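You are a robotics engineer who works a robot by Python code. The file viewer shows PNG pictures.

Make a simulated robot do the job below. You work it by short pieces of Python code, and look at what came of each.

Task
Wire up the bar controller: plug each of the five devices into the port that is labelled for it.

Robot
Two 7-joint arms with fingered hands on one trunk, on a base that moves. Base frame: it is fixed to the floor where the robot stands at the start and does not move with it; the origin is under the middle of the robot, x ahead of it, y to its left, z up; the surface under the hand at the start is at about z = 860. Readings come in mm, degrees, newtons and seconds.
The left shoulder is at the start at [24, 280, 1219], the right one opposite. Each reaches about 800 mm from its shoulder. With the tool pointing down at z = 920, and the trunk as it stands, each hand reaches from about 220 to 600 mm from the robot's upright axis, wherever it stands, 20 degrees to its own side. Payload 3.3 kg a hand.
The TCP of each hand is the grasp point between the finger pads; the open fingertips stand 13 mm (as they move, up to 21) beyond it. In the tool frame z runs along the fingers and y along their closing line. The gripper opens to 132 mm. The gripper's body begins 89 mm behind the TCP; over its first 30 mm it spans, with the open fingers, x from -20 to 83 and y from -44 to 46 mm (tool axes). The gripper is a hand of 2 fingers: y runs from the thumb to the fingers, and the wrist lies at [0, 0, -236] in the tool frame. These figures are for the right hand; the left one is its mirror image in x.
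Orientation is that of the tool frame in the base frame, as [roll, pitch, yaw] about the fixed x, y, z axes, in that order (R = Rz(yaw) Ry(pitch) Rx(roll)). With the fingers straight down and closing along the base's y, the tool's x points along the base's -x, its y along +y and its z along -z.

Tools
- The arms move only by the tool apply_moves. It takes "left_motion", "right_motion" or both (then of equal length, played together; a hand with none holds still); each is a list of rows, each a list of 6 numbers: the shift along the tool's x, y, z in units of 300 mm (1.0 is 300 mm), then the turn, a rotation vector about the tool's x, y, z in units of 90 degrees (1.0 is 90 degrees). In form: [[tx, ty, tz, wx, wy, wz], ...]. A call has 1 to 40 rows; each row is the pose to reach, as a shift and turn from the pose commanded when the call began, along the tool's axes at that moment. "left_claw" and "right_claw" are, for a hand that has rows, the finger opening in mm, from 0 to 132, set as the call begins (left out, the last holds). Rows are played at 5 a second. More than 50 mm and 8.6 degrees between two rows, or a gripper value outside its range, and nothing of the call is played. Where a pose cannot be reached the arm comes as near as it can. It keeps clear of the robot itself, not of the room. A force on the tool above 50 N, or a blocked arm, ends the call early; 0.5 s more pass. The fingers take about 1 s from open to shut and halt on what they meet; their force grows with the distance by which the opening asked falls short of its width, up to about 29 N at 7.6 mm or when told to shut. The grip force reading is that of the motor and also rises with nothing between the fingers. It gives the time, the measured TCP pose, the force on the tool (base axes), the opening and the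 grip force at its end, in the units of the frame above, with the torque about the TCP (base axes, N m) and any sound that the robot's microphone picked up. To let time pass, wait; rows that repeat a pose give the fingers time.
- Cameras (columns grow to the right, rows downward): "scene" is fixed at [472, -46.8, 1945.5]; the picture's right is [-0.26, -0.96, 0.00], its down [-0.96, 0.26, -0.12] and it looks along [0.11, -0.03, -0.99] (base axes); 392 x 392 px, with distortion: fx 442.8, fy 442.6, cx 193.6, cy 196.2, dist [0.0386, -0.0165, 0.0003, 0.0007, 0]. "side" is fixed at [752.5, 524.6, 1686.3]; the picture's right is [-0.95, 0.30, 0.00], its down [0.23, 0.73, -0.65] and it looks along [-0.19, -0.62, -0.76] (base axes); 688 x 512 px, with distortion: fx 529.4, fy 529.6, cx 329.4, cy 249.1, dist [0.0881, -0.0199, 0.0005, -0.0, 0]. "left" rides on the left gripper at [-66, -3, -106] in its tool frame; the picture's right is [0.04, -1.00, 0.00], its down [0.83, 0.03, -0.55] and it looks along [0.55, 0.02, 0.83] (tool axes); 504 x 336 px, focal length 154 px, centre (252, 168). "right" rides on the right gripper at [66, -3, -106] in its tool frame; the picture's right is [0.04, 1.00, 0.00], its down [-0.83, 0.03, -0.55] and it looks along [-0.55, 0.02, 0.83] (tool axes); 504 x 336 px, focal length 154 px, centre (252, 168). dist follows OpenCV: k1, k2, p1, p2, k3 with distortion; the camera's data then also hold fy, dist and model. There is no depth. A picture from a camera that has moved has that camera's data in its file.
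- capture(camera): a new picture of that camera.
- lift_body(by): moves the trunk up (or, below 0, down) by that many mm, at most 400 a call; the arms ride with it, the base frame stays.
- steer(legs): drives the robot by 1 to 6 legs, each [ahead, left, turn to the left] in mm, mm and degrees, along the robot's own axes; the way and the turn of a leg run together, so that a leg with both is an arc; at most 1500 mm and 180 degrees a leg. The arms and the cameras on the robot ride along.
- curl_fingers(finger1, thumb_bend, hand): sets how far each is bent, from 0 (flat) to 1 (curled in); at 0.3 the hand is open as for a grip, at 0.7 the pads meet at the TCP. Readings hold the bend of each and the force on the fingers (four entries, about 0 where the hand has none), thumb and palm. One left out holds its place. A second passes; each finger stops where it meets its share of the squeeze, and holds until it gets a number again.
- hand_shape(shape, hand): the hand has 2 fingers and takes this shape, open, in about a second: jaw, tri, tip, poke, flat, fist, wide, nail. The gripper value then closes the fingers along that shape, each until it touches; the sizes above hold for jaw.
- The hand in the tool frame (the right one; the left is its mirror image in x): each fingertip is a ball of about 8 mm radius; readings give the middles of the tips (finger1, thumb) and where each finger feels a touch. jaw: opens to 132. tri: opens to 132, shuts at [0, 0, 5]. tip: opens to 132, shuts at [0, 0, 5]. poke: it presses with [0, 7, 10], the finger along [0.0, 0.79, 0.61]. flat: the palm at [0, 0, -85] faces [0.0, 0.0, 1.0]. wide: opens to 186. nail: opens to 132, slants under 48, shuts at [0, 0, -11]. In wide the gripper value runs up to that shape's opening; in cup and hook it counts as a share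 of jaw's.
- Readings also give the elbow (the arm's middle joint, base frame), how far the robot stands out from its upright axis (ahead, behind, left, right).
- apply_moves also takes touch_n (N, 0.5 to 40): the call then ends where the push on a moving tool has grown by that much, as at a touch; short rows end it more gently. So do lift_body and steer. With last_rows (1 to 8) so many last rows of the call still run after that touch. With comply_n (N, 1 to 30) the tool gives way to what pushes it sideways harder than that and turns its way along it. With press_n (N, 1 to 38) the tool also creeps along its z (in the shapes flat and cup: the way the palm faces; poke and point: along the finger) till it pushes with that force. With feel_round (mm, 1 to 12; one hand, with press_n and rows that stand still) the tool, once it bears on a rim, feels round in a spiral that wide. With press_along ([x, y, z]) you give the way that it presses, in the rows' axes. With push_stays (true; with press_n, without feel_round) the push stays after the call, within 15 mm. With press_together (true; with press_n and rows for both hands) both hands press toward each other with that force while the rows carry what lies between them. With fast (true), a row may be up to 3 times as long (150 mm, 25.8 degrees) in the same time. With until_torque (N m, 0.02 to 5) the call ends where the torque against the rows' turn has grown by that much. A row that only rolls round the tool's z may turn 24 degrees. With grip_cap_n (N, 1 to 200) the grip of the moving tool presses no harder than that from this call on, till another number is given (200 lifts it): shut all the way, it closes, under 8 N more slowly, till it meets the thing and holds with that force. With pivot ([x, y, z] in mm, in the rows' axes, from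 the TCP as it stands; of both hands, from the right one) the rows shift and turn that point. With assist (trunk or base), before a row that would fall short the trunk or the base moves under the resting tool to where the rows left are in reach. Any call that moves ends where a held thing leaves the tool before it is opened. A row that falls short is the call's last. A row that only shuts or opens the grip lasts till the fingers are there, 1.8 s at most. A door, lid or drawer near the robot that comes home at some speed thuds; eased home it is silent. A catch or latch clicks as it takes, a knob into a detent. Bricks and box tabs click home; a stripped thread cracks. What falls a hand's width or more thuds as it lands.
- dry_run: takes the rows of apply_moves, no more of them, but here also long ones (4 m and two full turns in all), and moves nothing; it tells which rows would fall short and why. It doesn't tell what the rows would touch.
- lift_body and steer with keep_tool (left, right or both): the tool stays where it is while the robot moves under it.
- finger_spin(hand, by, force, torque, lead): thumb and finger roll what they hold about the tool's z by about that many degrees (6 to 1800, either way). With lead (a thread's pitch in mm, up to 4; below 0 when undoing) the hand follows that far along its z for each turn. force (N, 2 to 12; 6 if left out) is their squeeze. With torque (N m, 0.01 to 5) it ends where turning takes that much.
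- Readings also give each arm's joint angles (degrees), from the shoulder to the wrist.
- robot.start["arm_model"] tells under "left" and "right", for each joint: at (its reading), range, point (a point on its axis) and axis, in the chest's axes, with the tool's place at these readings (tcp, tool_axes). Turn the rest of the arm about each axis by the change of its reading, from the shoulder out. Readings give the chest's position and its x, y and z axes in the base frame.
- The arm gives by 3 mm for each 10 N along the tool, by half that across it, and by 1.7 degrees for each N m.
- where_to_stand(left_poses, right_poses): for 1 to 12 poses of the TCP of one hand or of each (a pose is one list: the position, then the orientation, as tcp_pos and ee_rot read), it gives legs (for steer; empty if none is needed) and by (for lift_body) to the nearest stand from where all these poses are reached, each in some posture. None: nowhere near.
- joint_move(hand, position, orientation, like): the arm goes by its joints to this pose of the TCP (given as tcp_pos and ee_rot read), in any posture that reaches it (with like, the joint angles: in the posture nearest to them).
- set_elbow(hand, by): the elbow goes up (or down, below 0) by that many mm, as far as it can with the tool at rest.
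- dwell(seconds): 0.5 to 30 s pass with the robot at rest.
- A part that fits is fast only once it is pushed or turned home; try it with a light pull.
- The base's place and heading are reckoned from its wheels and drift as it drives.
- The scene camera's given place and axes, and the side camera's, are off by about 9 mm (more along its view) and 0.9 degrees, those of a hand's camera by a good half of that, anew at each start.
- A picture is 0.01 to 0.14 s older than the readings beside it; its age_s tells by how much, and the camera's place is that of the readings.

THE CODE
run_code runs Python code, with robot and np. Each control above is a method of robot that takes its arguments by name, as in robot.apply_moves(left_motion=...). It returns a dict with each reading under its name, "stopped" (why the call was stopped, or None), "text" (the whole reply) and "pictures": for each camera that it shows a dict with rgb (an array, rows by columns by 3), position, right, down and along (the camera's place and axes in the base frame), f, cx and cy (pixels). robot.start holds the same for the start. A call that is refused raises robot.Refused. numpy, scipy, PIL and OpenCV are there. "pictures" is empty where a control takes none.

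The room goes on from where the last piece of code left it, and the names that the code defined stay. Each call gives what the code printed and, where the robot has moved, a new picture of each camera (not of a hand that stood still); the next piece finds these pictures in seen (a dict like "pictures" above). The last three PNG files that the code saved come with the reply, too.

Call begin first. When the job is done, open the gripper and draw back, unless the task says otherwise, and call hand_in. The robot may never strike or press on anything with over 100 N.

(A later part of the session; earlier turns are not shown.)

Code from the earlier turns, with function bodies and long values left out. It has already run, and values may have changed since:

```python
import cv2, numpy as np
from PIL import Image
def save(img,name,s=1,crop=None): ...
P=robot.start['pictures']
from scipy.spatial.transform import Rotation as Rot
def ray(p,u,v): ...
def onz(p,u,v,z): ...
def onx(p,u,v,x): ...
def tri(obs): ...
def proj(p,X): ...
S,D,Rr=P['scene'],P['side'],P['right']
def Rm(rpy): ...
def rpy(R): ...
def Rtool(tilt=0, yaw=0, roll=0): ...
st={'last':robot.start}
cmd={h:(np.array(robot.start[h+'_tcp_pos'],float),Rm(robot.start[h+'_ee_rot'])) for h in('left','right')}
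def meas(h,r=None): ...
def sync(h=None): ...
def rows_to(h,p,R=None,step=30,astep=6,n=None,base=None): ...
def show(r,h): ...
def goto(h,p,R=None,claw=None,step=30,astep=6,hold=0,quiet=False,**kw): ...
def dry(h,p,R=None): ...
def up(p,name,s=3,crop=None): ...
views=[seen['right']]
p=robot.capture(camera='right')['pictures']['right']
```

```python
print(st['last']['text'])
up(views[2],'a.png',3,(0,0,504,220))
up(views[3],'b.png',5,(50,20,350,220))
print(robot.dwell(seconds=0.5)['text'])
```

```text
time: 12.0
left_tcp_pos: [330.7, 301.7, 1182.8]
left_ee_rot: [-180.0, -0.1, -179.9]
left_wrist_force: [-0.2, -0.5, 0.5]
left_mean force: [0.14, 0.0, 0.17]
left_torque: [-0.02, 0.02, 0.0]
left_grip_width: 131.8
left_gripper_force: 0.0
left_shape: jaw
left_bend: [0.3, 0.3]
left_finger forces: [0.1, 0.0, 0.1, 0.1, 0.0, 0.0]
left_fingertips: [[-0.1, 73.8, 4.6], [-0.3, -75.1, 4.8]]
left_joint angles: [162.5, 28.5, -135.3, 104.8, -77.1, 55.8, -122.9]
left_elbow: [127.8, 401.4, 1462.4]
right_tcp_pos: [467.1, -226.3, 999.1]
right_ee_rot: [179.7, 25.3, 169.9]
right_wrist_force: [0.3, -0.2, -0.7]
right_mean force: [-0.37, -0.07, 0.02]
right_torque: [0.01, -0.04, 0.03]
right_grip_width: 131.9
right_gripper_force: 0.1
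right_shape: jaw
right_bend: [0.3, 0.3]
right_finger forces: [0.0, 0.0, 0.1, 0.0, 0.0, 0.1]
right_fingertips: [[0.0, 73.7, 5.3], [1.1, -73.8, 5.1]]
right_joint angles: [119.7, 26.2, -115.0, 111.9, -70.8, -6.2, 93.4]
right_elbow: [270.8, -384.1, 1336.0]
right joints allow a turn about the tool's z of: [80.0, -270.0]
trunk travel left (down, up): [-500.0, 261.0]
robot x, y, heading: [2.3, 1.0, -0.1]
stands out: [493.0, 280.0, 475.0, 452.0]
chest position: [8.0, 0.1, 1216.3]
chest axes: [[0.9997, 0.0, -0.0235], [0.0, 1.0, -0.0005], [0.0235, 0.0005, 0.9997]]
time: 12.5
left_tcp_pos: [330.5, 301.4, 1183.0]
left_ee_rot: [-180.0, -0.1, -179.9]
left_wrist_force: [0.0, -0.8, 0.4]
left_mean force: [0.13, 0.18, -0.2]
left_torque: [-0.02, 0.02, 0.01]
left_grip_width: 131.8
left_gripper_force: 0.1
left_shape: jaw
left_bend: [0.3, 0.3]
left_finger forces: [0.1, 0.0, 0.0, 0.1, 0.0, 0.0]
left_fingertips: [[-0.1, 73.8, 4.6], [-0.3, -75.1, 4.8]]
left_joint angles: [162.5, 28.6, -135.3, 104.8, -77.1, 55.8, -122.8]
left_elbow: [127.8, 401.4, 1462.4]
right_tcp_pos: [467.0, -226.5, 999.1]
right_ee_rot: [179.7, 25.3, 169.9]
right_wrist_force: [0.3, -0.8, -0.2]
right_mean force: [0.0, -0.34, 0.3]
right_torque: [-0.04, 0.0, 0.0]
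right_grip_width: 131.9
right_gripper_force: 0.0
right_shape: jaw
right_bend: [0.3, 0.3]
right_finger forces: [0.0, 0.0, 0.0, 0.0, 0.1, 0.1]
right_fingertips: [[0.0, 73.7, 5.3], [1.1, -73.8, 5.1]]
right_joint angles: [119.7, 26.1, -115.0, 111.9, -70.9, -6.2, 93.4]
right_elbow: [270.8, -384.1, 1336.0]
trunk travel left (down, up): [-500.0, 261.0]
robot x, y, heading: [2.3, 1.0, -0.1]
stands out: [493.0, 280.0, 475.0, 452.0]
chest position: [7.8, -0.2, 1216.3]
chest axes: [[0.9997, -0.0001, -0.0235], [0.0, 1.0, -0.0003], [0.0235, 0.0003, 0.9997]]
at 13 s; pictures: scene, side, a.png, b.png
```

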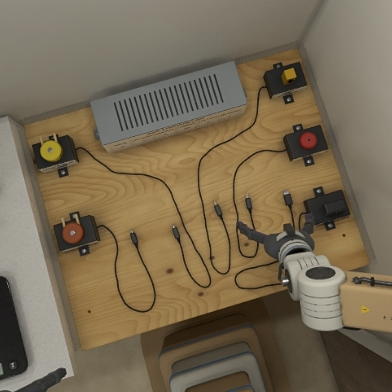

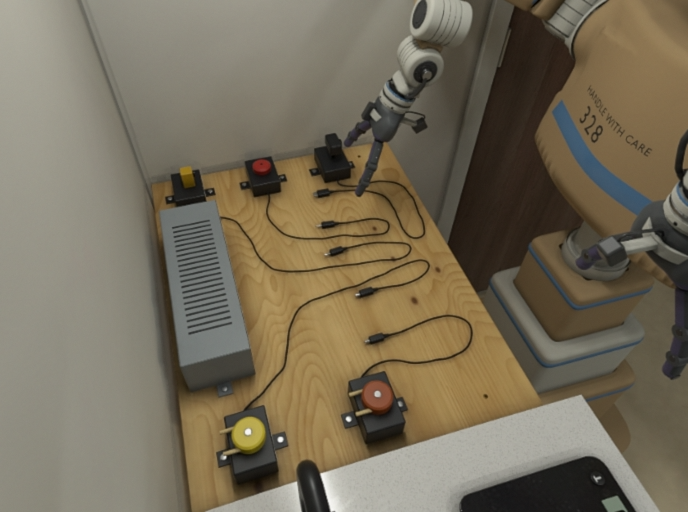

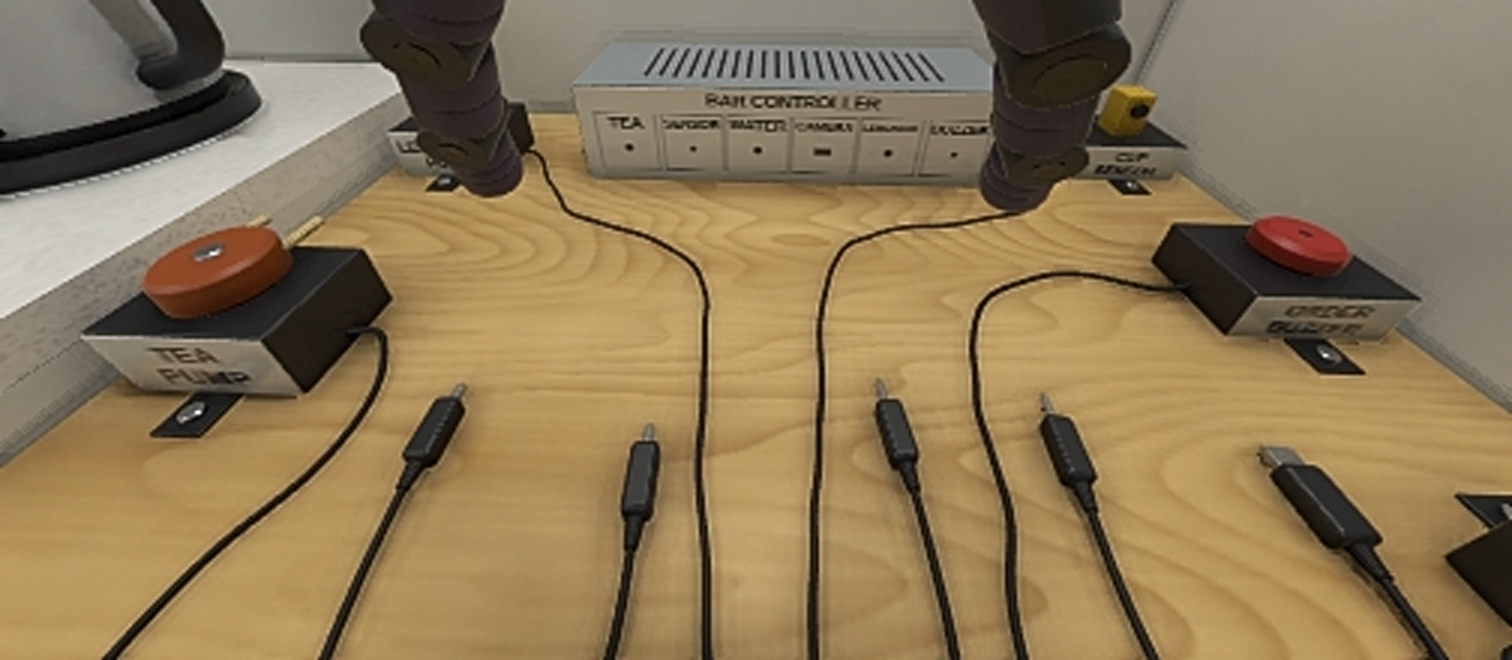

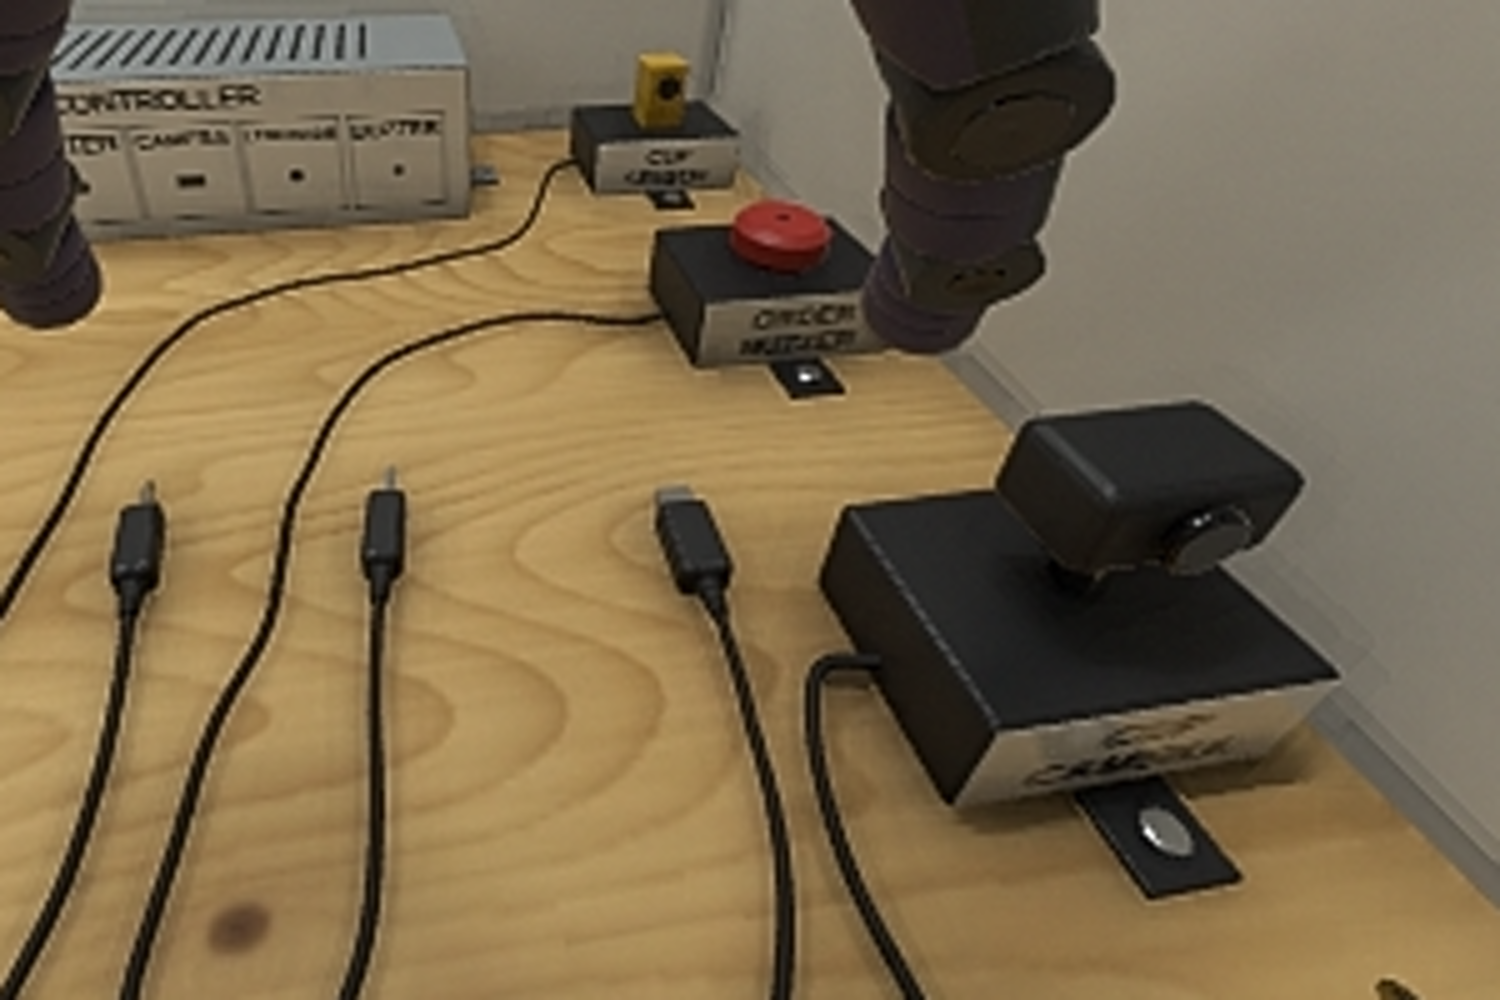

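```python
r=goto('right',(500,-90,1040),Rtool(25,0),hold=1)
r=robot.lift_body(by=-100,keep_tool='both'); st['last']=r
print(r['text'])
```

```text
right pos [500.8, -93.5, 1038.6] rot [-179.9, 25.1, -179.9] F [-0.2, 0.2, -0.4] T [-0.04, -0.03, 0.01] w 131.9 gf 0.1 elb [282.9, -275.4, 1355.7] stop None
time: 15.7
left_tcp_pos: [331.0, 301.0, 1183.8]
left_ee_rot: [-180.0, -0.1, -179.9]
left_wrist_force: [-0.1, 0.1, -0.8]
left_torque: [0.04, 0.0, -0.01]
left_grip_width: 131.8
left_gripper_force: 0.0
left_shape: jaw
left_bend: [0.3, 0.3]
left_finger forces: [0.0, 0.0, 0.1, 0.1, 0.0, 0.1]
left_fingertips: [[-0.1, 73.8, 4.6], [-0.3, -75.1, 4.8]]
left_joint angles: [169.0, 17.9, -144.2, 92.0, -83.8, 67.7, -139.6]
left_elbow: [116.4, 354.6, 1429.5]
left hand out of reach, approached as far as the arm can: row 1
right_tcp_pos: [500.9, -94.7, 1038.9]
right_ee_rot: [-179.8, 24.9, -179.9]
right_wrist_force: [-0.4, 1.1, 0.1]
right_torque: [0.0, 0.0, 0.02]
right_grip_width: 131.9
right_gripper_force: 0.0
right_shape: jaw
right_bend: [0.3, 0.3]
right_finger forces: [0.1, 0.1, 0.0, 0.1, 0.0, 0.1]
right_fingertips: [[0.0, 73.7, 5.3], [1.1, -73.8, 5.1]]
right_joint angles: [128.2, 3.9, -108.3, 84.2, -73.6, 12.7, 80.3]
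right_elbow: [269.2, -273.0, 1327.7]
trunk travel left (down, up): [-441.0, 320.0]
robot x, y, heading: [2.3, 1.0, -0.1]
stands out: [515.0, 280.0, 427.0, 342.0]
chest position: [10.8, 0.5, 1159.7]
chest axes: [[0.9992, 0.0, -0.0393], [0.0, 1.0, -0.0007], [0.0393, 0.0007, 0.9992]]
at 16 s; pictures: scene, right, side
```

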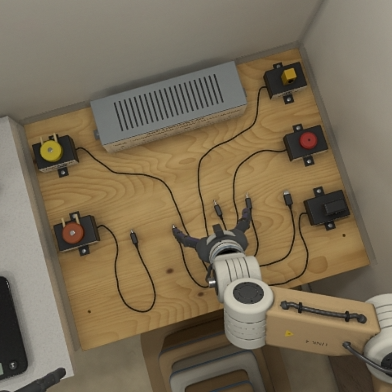

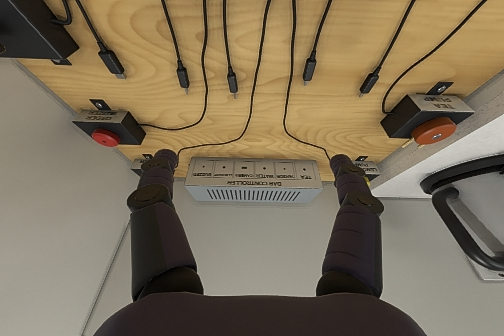

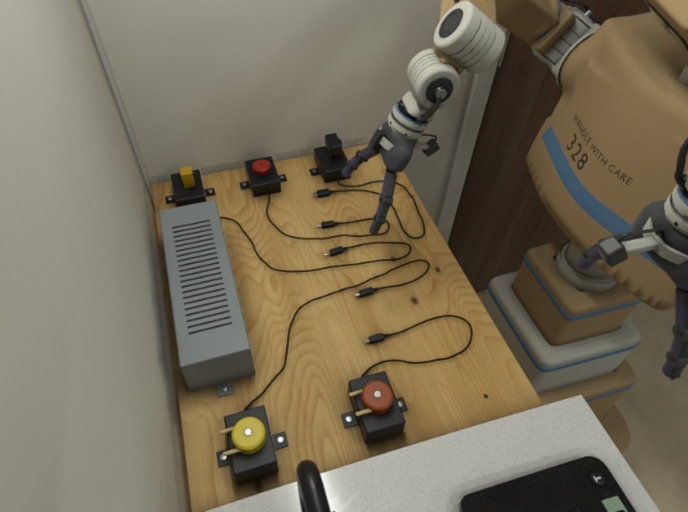

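```python
sync()
pl=robot.capture(camera='left')['pictures']['left']; ps=robot.capture(camera='side')['pictures']['side']; pc=robot.capture(camera='scene')['pictures']['scene']
save(pl['rgb'],'a.png',3); save(ps['rgb'],'b.png',3,(400,0,688,512)); save(P['right']['rgb'],'c.png',5,(150,0,480,130))
```

```text
at 16 s; pictures: a.png, b.png, c.png
```

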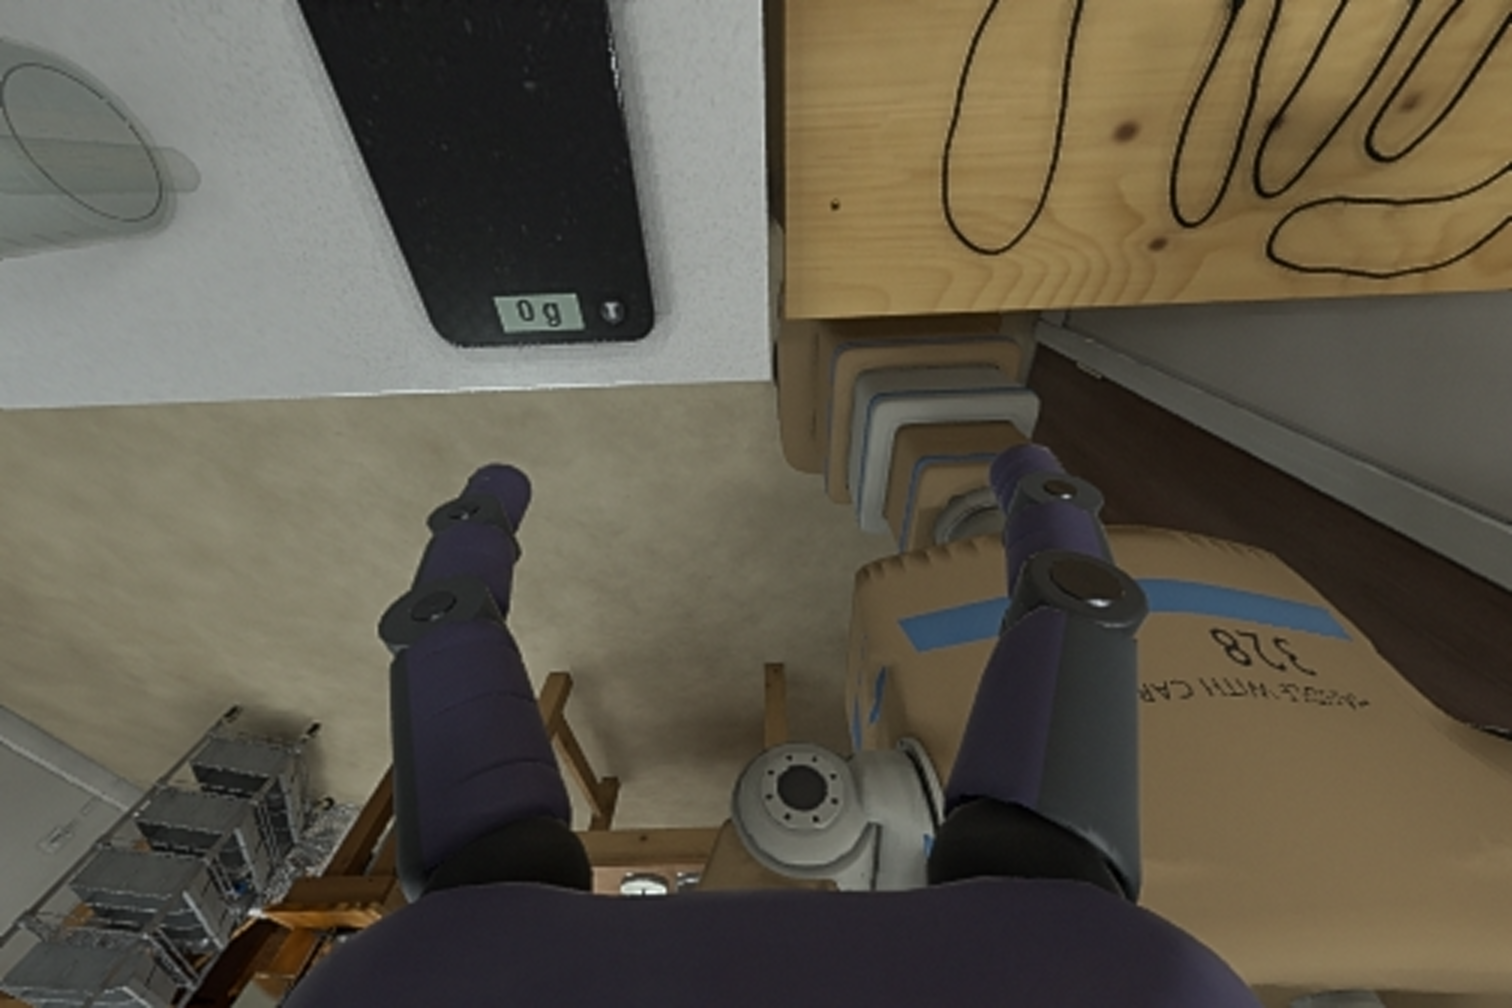

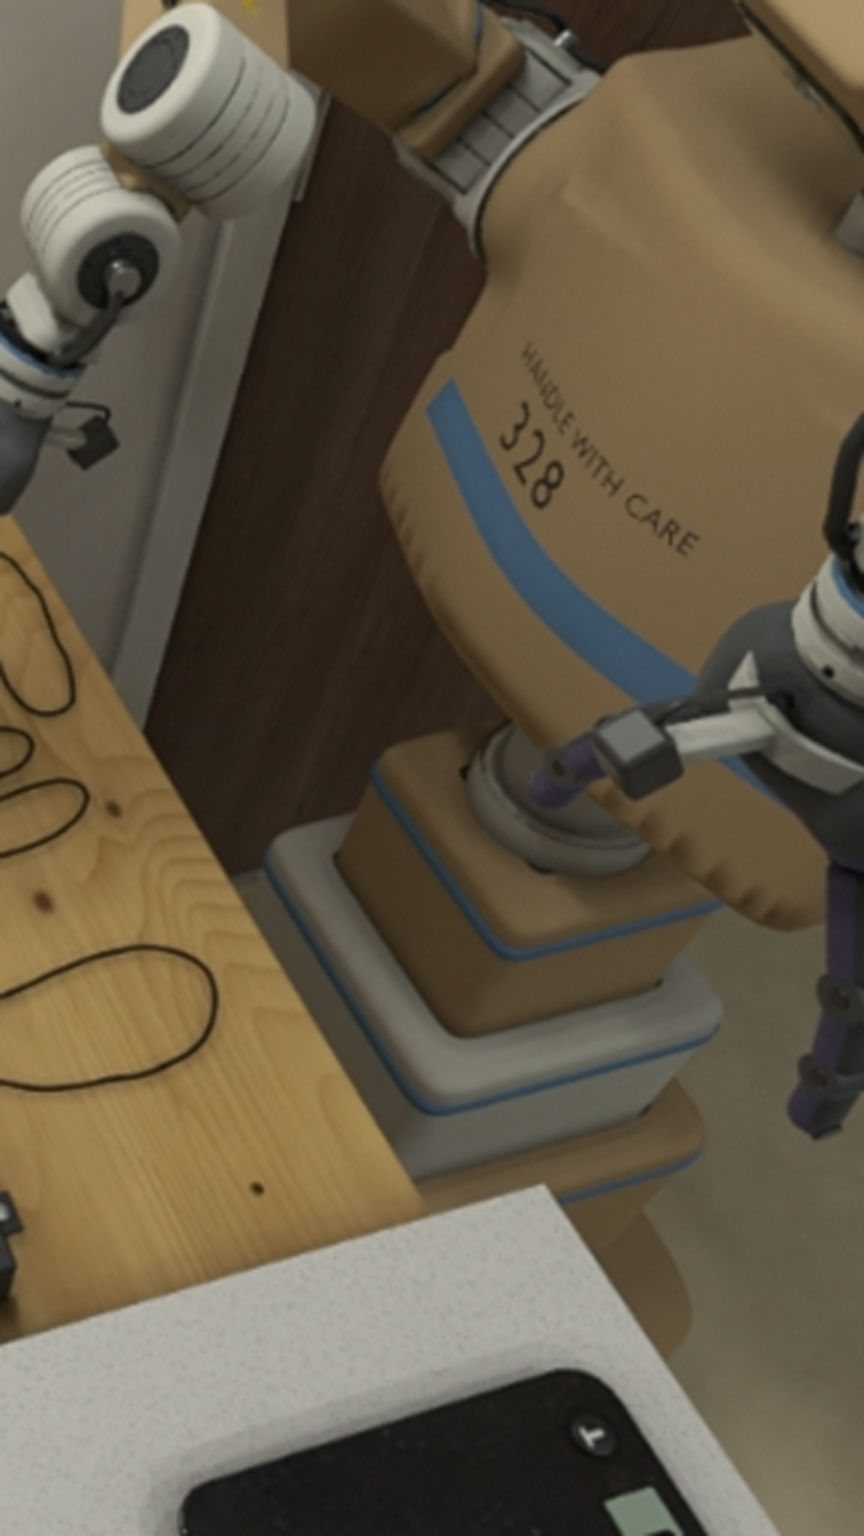

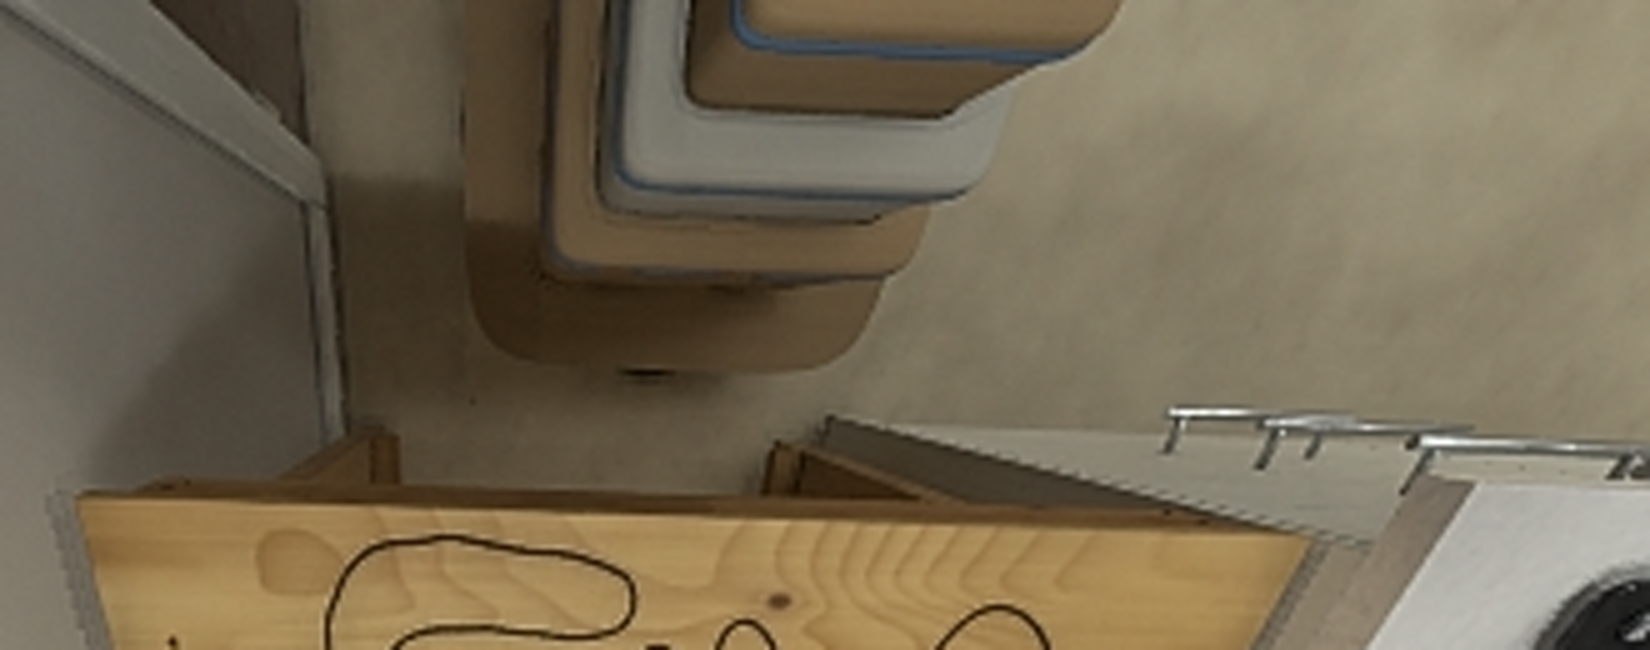

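```python
q=P['right']
for n,(u,v,z) in {'base front':(650,372,150),'base right':(466,200,150),'base left':(885,280,150),'legR':(398,432,0),'legL':(778,445,0),'cab':(828,418,0),'wall':(345,435,0),'door':(300,100,0)}.items():
    print(n,onz(q,150+u/5,v/5,z))
print('base@250',onz(q,150+650/5,372/5,250),onz(q,150+466/5,200/5,250),onz(q,150+885/5,280/5,250))
print('328',tri([(pl,1262/3,652/3),(ps,400+533/3,457/3)]))
print('tape end',tri([(pl,1345/3,632/3),(ps,400+440/3,395/3)]))
print('col corner',tri([(pl,920/3,460/3),(ps,400+512/3,955/3)]))
print('col2 corner',tri([(pl,877/3,397/3),(ps,400+432/3,1110/3)]))
print('wall line', tri([(S,905/3,125/3),(D,130+55/3,110+195/3)]))
```

```text
base front [260.7 -10.7 150. ]
base right [  95.7 -253.1  150. ]
base left [152.3 267.2 150. ]
legR [ 359.2 -362.6    0. ]
legL [354.3 224.6   0. ]
cab [314.8 292.1   0. ]
wall [ 366.4 -444.3    0. ]
door [  -9.9 -470.9   -0. ]
base@250 [257.3 -26.4 250. ] [ 106.3 -248.3  250. ] [158.1 227.8 250. ]
328 (array([ 104.5,  -61.3, 1067. ]), [1.6551809829730393, 1.6551809829731237])
tape end (array([  87.7, -165. , 1034.9]), [3.779353000185764, 3.7793530001858797])
col corner (array([106.3,  98.6, 763.9]), [0.686653023897986, 0.6866530238980444])
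col2 corner (array([132.7, 124.7, 609.6]), [1.5002741259378694, 1.500274125937918])
wall line (array([ 874.4, -426.8,  913.3]), [10.96353354415525, 10.96353354415501])
at 16 s; pictures: none, as the robot has not moved
```

```python
r=robot.lift_body(by=60); st['last']=r; sync()
r=goto('right',(540,-70,1080),Rtool(10,10),hold=1)
r=robot.steer(legs=[[0,0,30]],keep_tool='right'); st['last']=r; sync()
print(r['text'])
```

```text
!! stopped/err None 13.5
time: 18.6
left_tcp_pos: [330.0, 301.5, 1242.4]
left_ee_rot: [-180.0, -0.1, -179.9]
left_wrist_force: [0.0, -0.9, -0.9]
left_torque: [0.01, -0.01, -0.01]
left_grip_width: 131.8
left_gripper_force: 0.0
left_shape: jaw
left_bend: [0.3, 0.3]
left_finger forces: [0.0, 0.0, 0.0, 0.0, 0.0, 0.0]
left_finge
right pos [528.5, -76.0, 1083.7] rot [-180.0, 13.3, -172.1] F [-0.1, -0.6, -0.3] T [0.01, 0.0, 0.02] w 131.9 gf 0.1 elb [275.4, -193.6, 1342.9] stop None
time: 23.2
left_tcp_pos: [143.6, 422.5, 1243.4]
left_ee_rot: [179.9, -0.1, -151.0]
left_wrist_force: [0.9, 0.5, -0.1]
left_torque: [0.03, 0.0, 0.03]
left_grip_width: 131.8
left_gripper_force: 0.0
left_shape: jaw
left_bend: [0.3, 0.3]
left_finger forces: [0.0, 0.0, 0.0, 0.1, 0.0, 0.1]
left_fingertips: [[-0.1, 73.8, 4.6], [-0.3, -75.1, 4.8]]
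left_joint angles: [167.4, 17.5, -144.5, 91.0, -83.9, 67.8, -140.3]
left_elbow: [-72.1, 362.2, 1490.4]
right_tcp_pos: [527.7, -86.1, 1084.5]
right_ee_rot: [180.0, 13.2, -172.9]
right_wrist_force: [-0.2, -0.1, -0.5]
right_torque: [0.02, 0.0, 0.01]
right_grip_width: 131.9
right_gripper_force: 0.1
right_shape: jaw
right_bend: [0.3, 0.3]
right_finger forces: [0.0, 0.0, 0.0, 0.0, 0.0, 0.1]
right_fingertips: [[0.0, 73.7, 5.3], [1.1, -73.8, 5.1]]
right_joint angles: [133.1, 41.0, -113.6, 106.8, -84.9, 17.7, 82.8]
right_elbow: [399.2, -294.3, 1373.2]
trunk travel left (down, up): [-502.0, 259.0]
robot x, y, heading: [-2.8, -1.0, 29.1]
stands out: [460.0, 297.0, 423.0, 523.0]
chest position: [7.2, 3.3, 1219.5]
chest axes: [[0.874, 0.4854, -0.0224], [-0.4855, 0.8743, 0.0004], [0.0198, 0.0105, 0.9997]]
at 23 s; pictures: scene, right, left, side
```

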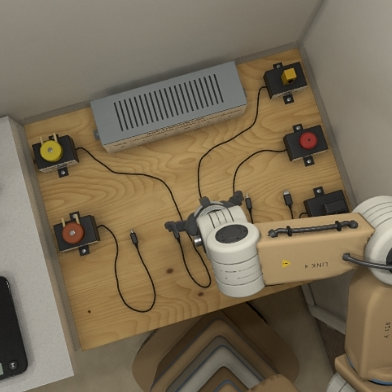

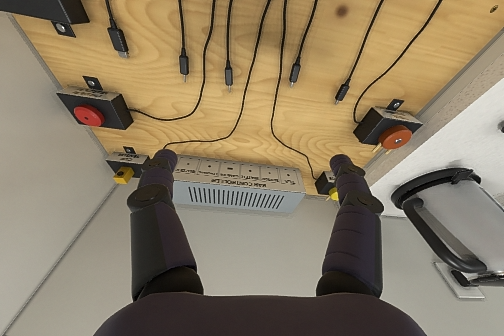

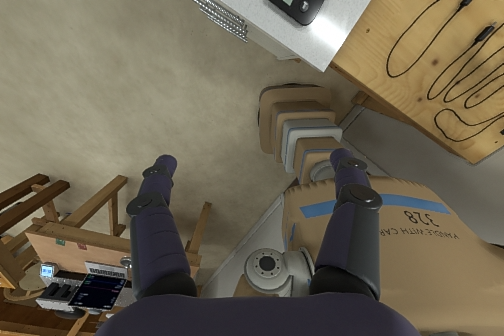

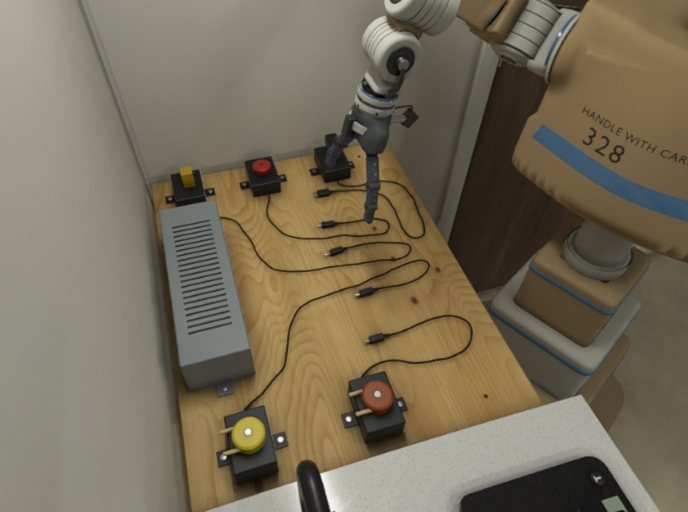

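```python
from scipy.optimize import least_squares
AM=robot.start['arm_model']
def fk(h,q):
    m=AM[h]; R=np.eye(3); t=np.zeros(3); pts=[]
    for i in range(7):
        a=np.array(m['axis'][i]); a=a/np.linalg.norm(a); c=np.array(m['point'][i])
        pts.append(R@c+t)
        Ri=Rot.from_rotvec(a*np.radians(q[i]-m['at'][i])).as_matrix()
        t=t+R@(c-Ri@c); R=R@Ri
    return R@np.array(m['tcp'])+t, R@np.array(m['tool_axes']).T, pts
def chest(r=None):
    r=r or st['last']; return np.array(r['chest position']),np.array(r['chest axes']).T
cp,cR=chest()
p_,R_,pts=fk('right',st['last']['right_joint angles'])
print(cR@p_+cp, rpy(cR@R_), cR@pts[3]+cp)
def ik(h,p,R,ch,q0,j3=None):
    cp,cR=ch; lo,hi=np.array(AM[h]['range']).T
    pt=cR.T@(np.array(p)-cp); Rt=cR.T@R
    def f(q):
        a,B,_=fk(h,q); e=np.r_[a-pt,Rot.from_matrix(Rt.T@B).as_rotvec()*200]
        return np.r_[e,(q[2]-j3)*0.5] if j3 is not None else np.r_[e,(q-q0)*0.002]
    s=least_squares(f,np.clip(q0,lo+1,hi-1),bounds=(lo,hi),max_nfev=40)
    a,B,pts=fk(h,s.x)
    return s.x,np.linalg.norm(s.fun[:6]),cR@pts[3]+cp
def mkchest(x,y,hd,z):
    Rz=Rot.from_euler('z',hd,degrees=True).as_matrix()
    return np.array([x,y,z])+Rz@[6,0,0], Rz@Rot.from_euler('y',1.3,degrees=True).as_matrix()
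q0=np.array([120,10,-115,80,-60,10,80.])
import time
t0=time.time()
for ch,nm in((mkchest(60,35,29,1220),'rot30'),):
  for p in [(518,-295,865),(530,86,865),(725,58,900),(725,-213,900)]:
    for tilt in(0,15):
      out=[]
      for j3 in(-140,-120,-100,-80,-60,-40):
        q,e,el=ik('right',p,Rtool(tilt),ch,q0,j3)
        if e<1: out.append(f"{q.round()} el{el.round()}")
      print(nm,p,tilt); [print('    ',o) for o in out]
print(time.time()-t0)
```

```text
[ 523.9  -87.6 1084.9] [ 179.9   13.3 -172.8] [ 400.7 -294.  1370.1]
rot30 (518, -295, 865) 0
     [ 127.   88. -140.  113.  -77.   -4.   53.] el[ 385. -436. 1219.]
     [ 108.   89. -120.  113.  -78.   -5.   52.] el[ 385. -437. 1216.]
     [  88.   89. -100.  113.  -78.   -5.   52.] el[ 385. -437. 1214.]
     [ 69.  89. -80. 113. -79.  -5.  52.] el[ 384. -437. 1213.]
     [ 49.  89. -60. 113. -79.  -5.  52.] el[ 384. -437. 1211.]
     [ 30.  88. -40. 112. -80.  -6.  52.] el[ 383. -438. 1208.]
rot30 (518, -295, 865) 15
     [ 135.  105. -140.  128.  -82.  -25.   53.] el[ 330. -462. 1165.]
     [ 107.  100. -120.  128.  -71.  -23.   54.] el[ 338. -463. 1200.]
     [  83.   98. -100.  128.  -66.  -23.   55.] el[ 343. -462. 1218.]
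     [ 59.  98. -80. 129. -62. -22.  56.] el[ 348. -459. 1233.]
     [ 35. 100. -60. 129. -57. -22.  56.] el[ 354. -455. 1249.]
     [  8. 105. -40. 129. -47. -21.  57.] el[ 367. -442. 1279.]
rot30 (530, 86, 865) 0
     [ 109.    7. -140.   85.  -44.   22.  108.] el[ 471.  -76. 1290.]
     [ 100.   13. -120.   80.  -64.   13.   97.] el[ 488.  -97. 1250.]
     [  90.   16. -100.   75.  -79.    1.   88.] el[ 493. -108. 1208.]
rot30 (530, 86, 865) 15
     [ 112.    2. -140.   97.  -47.    2.  120.] el[ 458.  -57. 1302.]
     [ 100.   11. -120.   94.  -67.   -7.  111.] el[ 483.  -88. 1254.]
     [  88.   16. -100.   90.  -83.  -17.  104.] el[ 491. -104. 1202.]
rot30 (725, 58, 900) 0
rot30 (725, 58, 900) 15
     [  97.    5. -140.   35.  -55.   29.   72.] el[ 473.  -62. 1230.]
     [ 82.   8. -40.  11. -66. -54.   9.] el[ 480.  -77. 1195.]
rot30 (725, -213, 900) 0
     [  98.   35. -140.   32.  -67.   41.   32.] el[ 507. -209. 1229.]
rot30 (725, -213, 900) 15
     [ 113.   53. -140.   76.  -52.    8.   53.] el[ 482. -306. 1272.]
     [ 104.   58. -120.   73.  -63.    1.   46.] el[ 481. -317. 1246.]
     [  93.   59. -100.   70.  -71.   -6.   40.] el[ 480. -322. 1222.]
     [ 82.  59. -80.  67. -78. -14.  34.] el[ 479. -322. 1199.]
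     [ 72.  58. -61.  64. -84. -23.  30.] el[ 478. -319. 1177.]
8.409931898117065
at 23 s; pictures: none, as the robot has not moved
```

```python
def cap(h='right'): return robot.capture(camera=h)['pictures'][h]
def goto(h,p,R=None,claw=None,step=30,astep=6,hold=0,quiet=False,**kw):
    rows=rows_to(h,p,R,step,astep); rows+= [rows[-1]]*hold
    a={h+'_motion':rows}
    if claw is not None: a[h+'_claw']=claw
    r=robot.apply_moves(**a,**kw); st['last']=r
    Rt=cmd[h][1] if R is None else R
    cmd[h]=(np.array(p,float),Rt)
    e=np.linalg.norm(meas(h)[0]-cmd[h][0])
    ex=extra(r)
    if ex: print('>>',ex)
    if r['stopped'] or e>6 or 'reach' in ex:
        print('!! stopped/err',r['stopped'],round(e,1)); sync(h)
    if not quiet: show(r,h)
    return r
KN=('time','left_','right_','trunk travel','robot x','stands out','chest ','right joints allow','left joints allow')
def extra(r): return ' | '.join(l for l in r['text'].split('\n') if not l.startswith(KN))
r=goto('right',(540,-60,960),Rtool(5,0),hold=1)
ims=[]
for shp,w in(('jaw',11),('tip',11),('nail',24),('nail',11)):
    robot.hand_shape(shape=shp,hand='right')
    r=goto('right',cmd['right'][0],claw=w,hold=5,quiet=True)
    print(shp,w,r['right_grip_width'],r['right_fingertips'],r['right_bend'])
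    p=cap(); ims.append(p['rgb'][110:270,172:332][::-1,::-1])
save(np.vstack([np.hstack(ims[:2]),np.hstack(ims[2:])]),'a.png',4)
save(cap('side')['rgb'],'b.png',6,(270,130,430,290))
```

```text
right pos [542.0, -56.8, 960.8] rot [179.8, 5.1, 179.9] F [-1.0, -0.8, -0.1] T [0.0, 0.03, 0.0] w 131.9 gf 0.1 elb [434.5, -245.3, 1319.4] stop None
jaw 11 11.4 [[-0.7, 13.9, 5.1], [-0.3, -13.9, 5.3]] [0.67, 0.67]
tip 11 11.5 [[0.3, 13.2, 5.7], [0.3, -13.4, 4.7]] [0.67, 0.66]
nail 24 23.4 [[-0.1, 19.8, -10.6], [0.3, -21.5, -11.4]] [0.69, 0.52]
nail 11 10.4 [[-0.4, 13.5, -10.7], [0.1, -14.4, -10.9]] [0.72, 0.57]
at 43 s; pictures: scene, right, side, a.png, b.png
```

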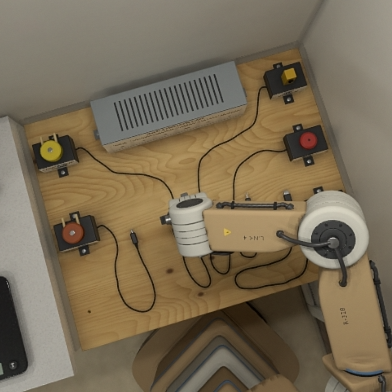

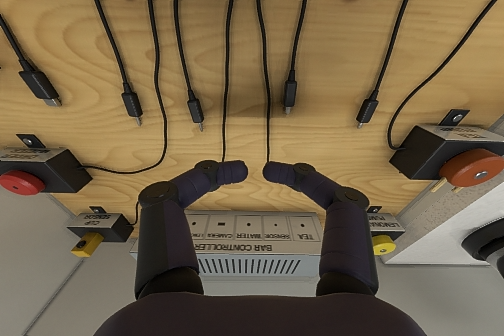

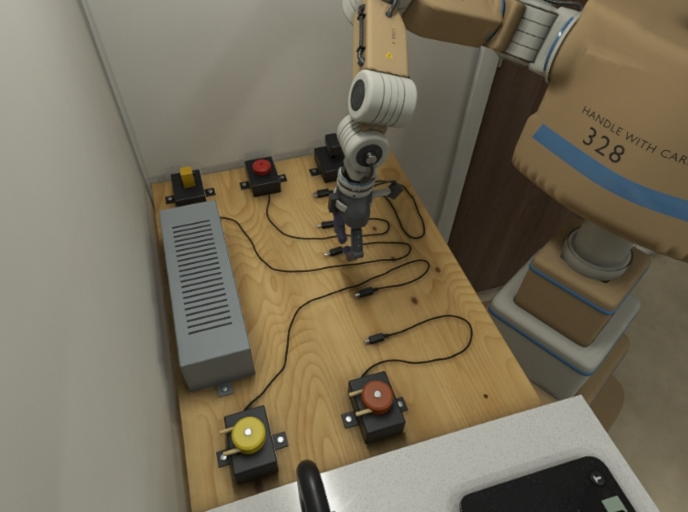

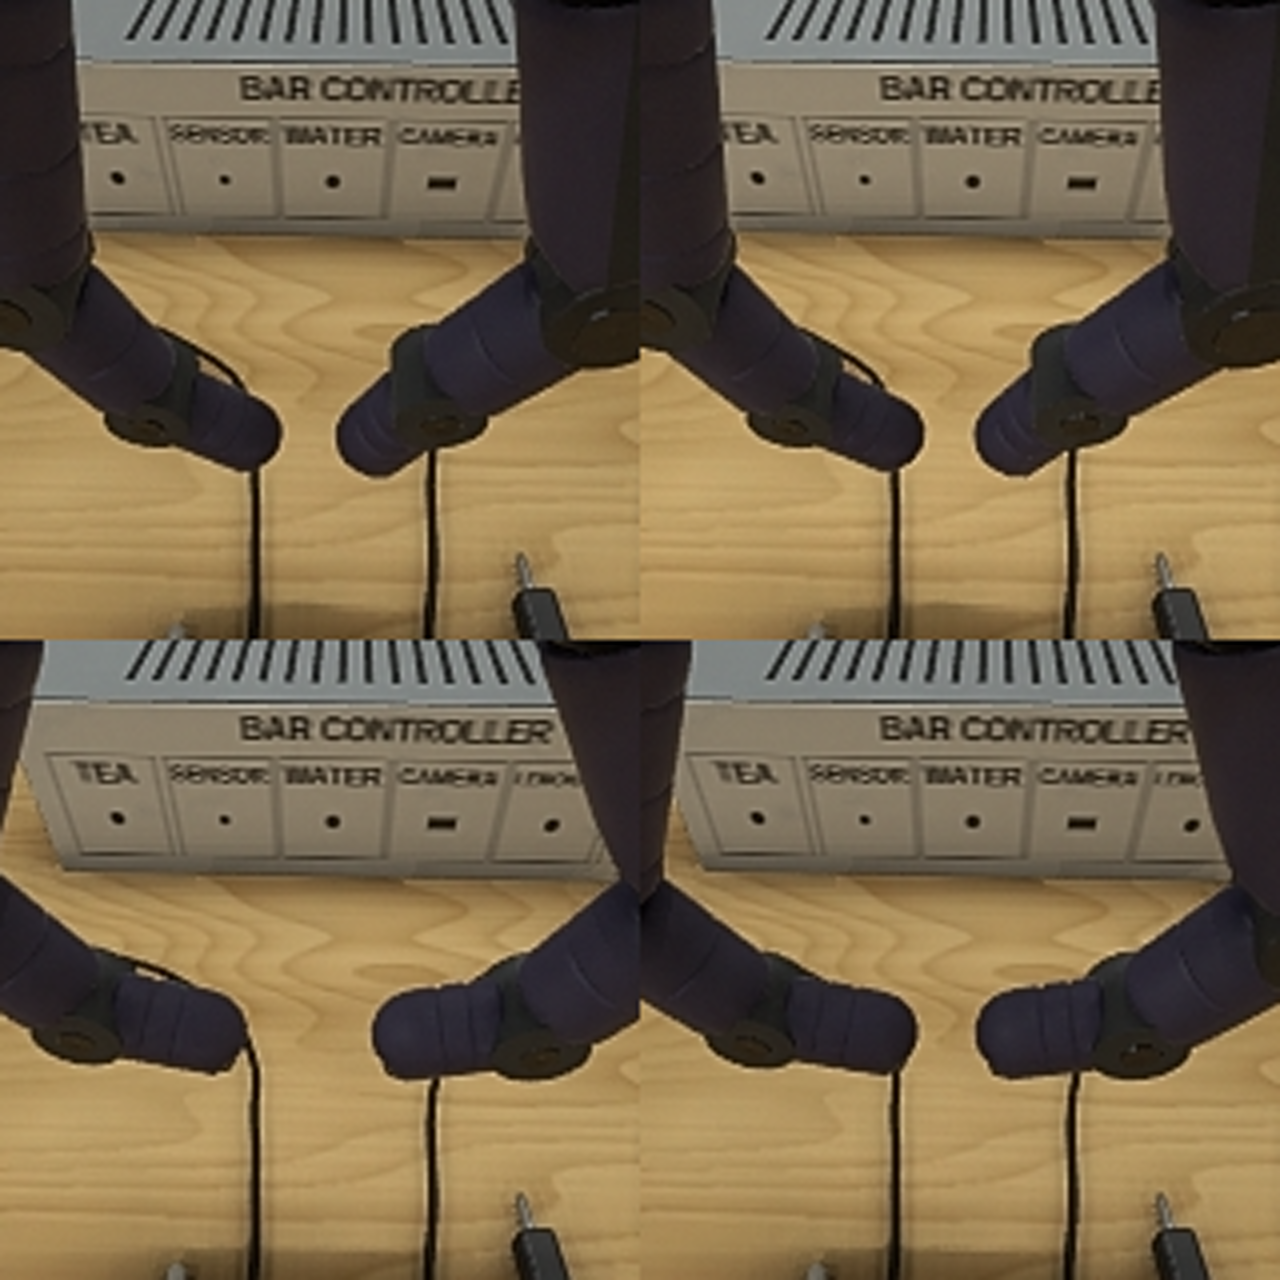

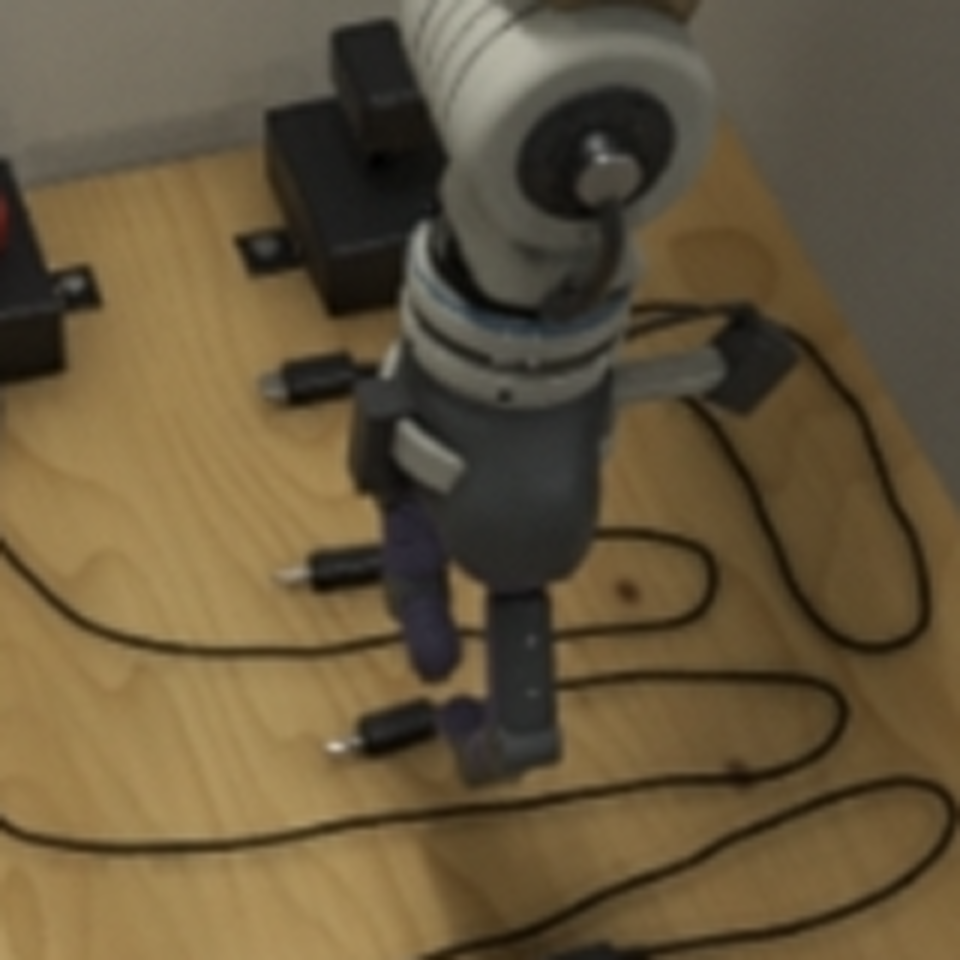

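```python
robot.hand_shape(shape='jaw',hand='right')
r=goto('right',(560,-40,980),Rtool(10,0),hold=1,claw=60)
r=robot.steer(legs=[[70,0,0]],keep_tool='right'); st['last']=r; sync()
print(extra(r),r['robot x, y, heading'],r['stands out']); show(r,'right')
V={}
def view(name,p,R,**kw):
    r=goto('right',p,R,hold=2,**kw); q=cap(); q['tcp']=meas('right'); V[name]=q; return q
q=view('p2a',(560,-13,885),Rtool(25,0))
up(q,'a.png',6,(130,0,380,190))
```

```text
right pos [562.4, -38.1, 981.5] rot [179.8, 9.9, -180.0] F [0.3, 0.8, 0.1] T [-0.02, -0.02, 0.0] w 84.7 gf 0.1 elb [427.0, -222.4, 1327.3] stop None
 [62.2, 32.5, 29.2] [439.0, 306.0, 424.0, 514.0]
right pos [561.1, -38.1, 980.0] rot [179.8, 9.8, 179.9] F [0.1, 0.1, -0.1] T [-0.02, 0.0, 0.02] w 60.1 gf 0.0 elb [484.8, -237.5, 1331.4] stop None
right pos [559.7, -12.9, 885.1] rot [179.8, 25.1, 179.8] F [-0.4, -0.3, -0.2] T [0.02, 0.01, 0.01] w 60.1 gf 0.0 elb [503.7, -164.6, 1274.0] stop None
at 49 s; pictures: scene, right, left, side, a.png
```

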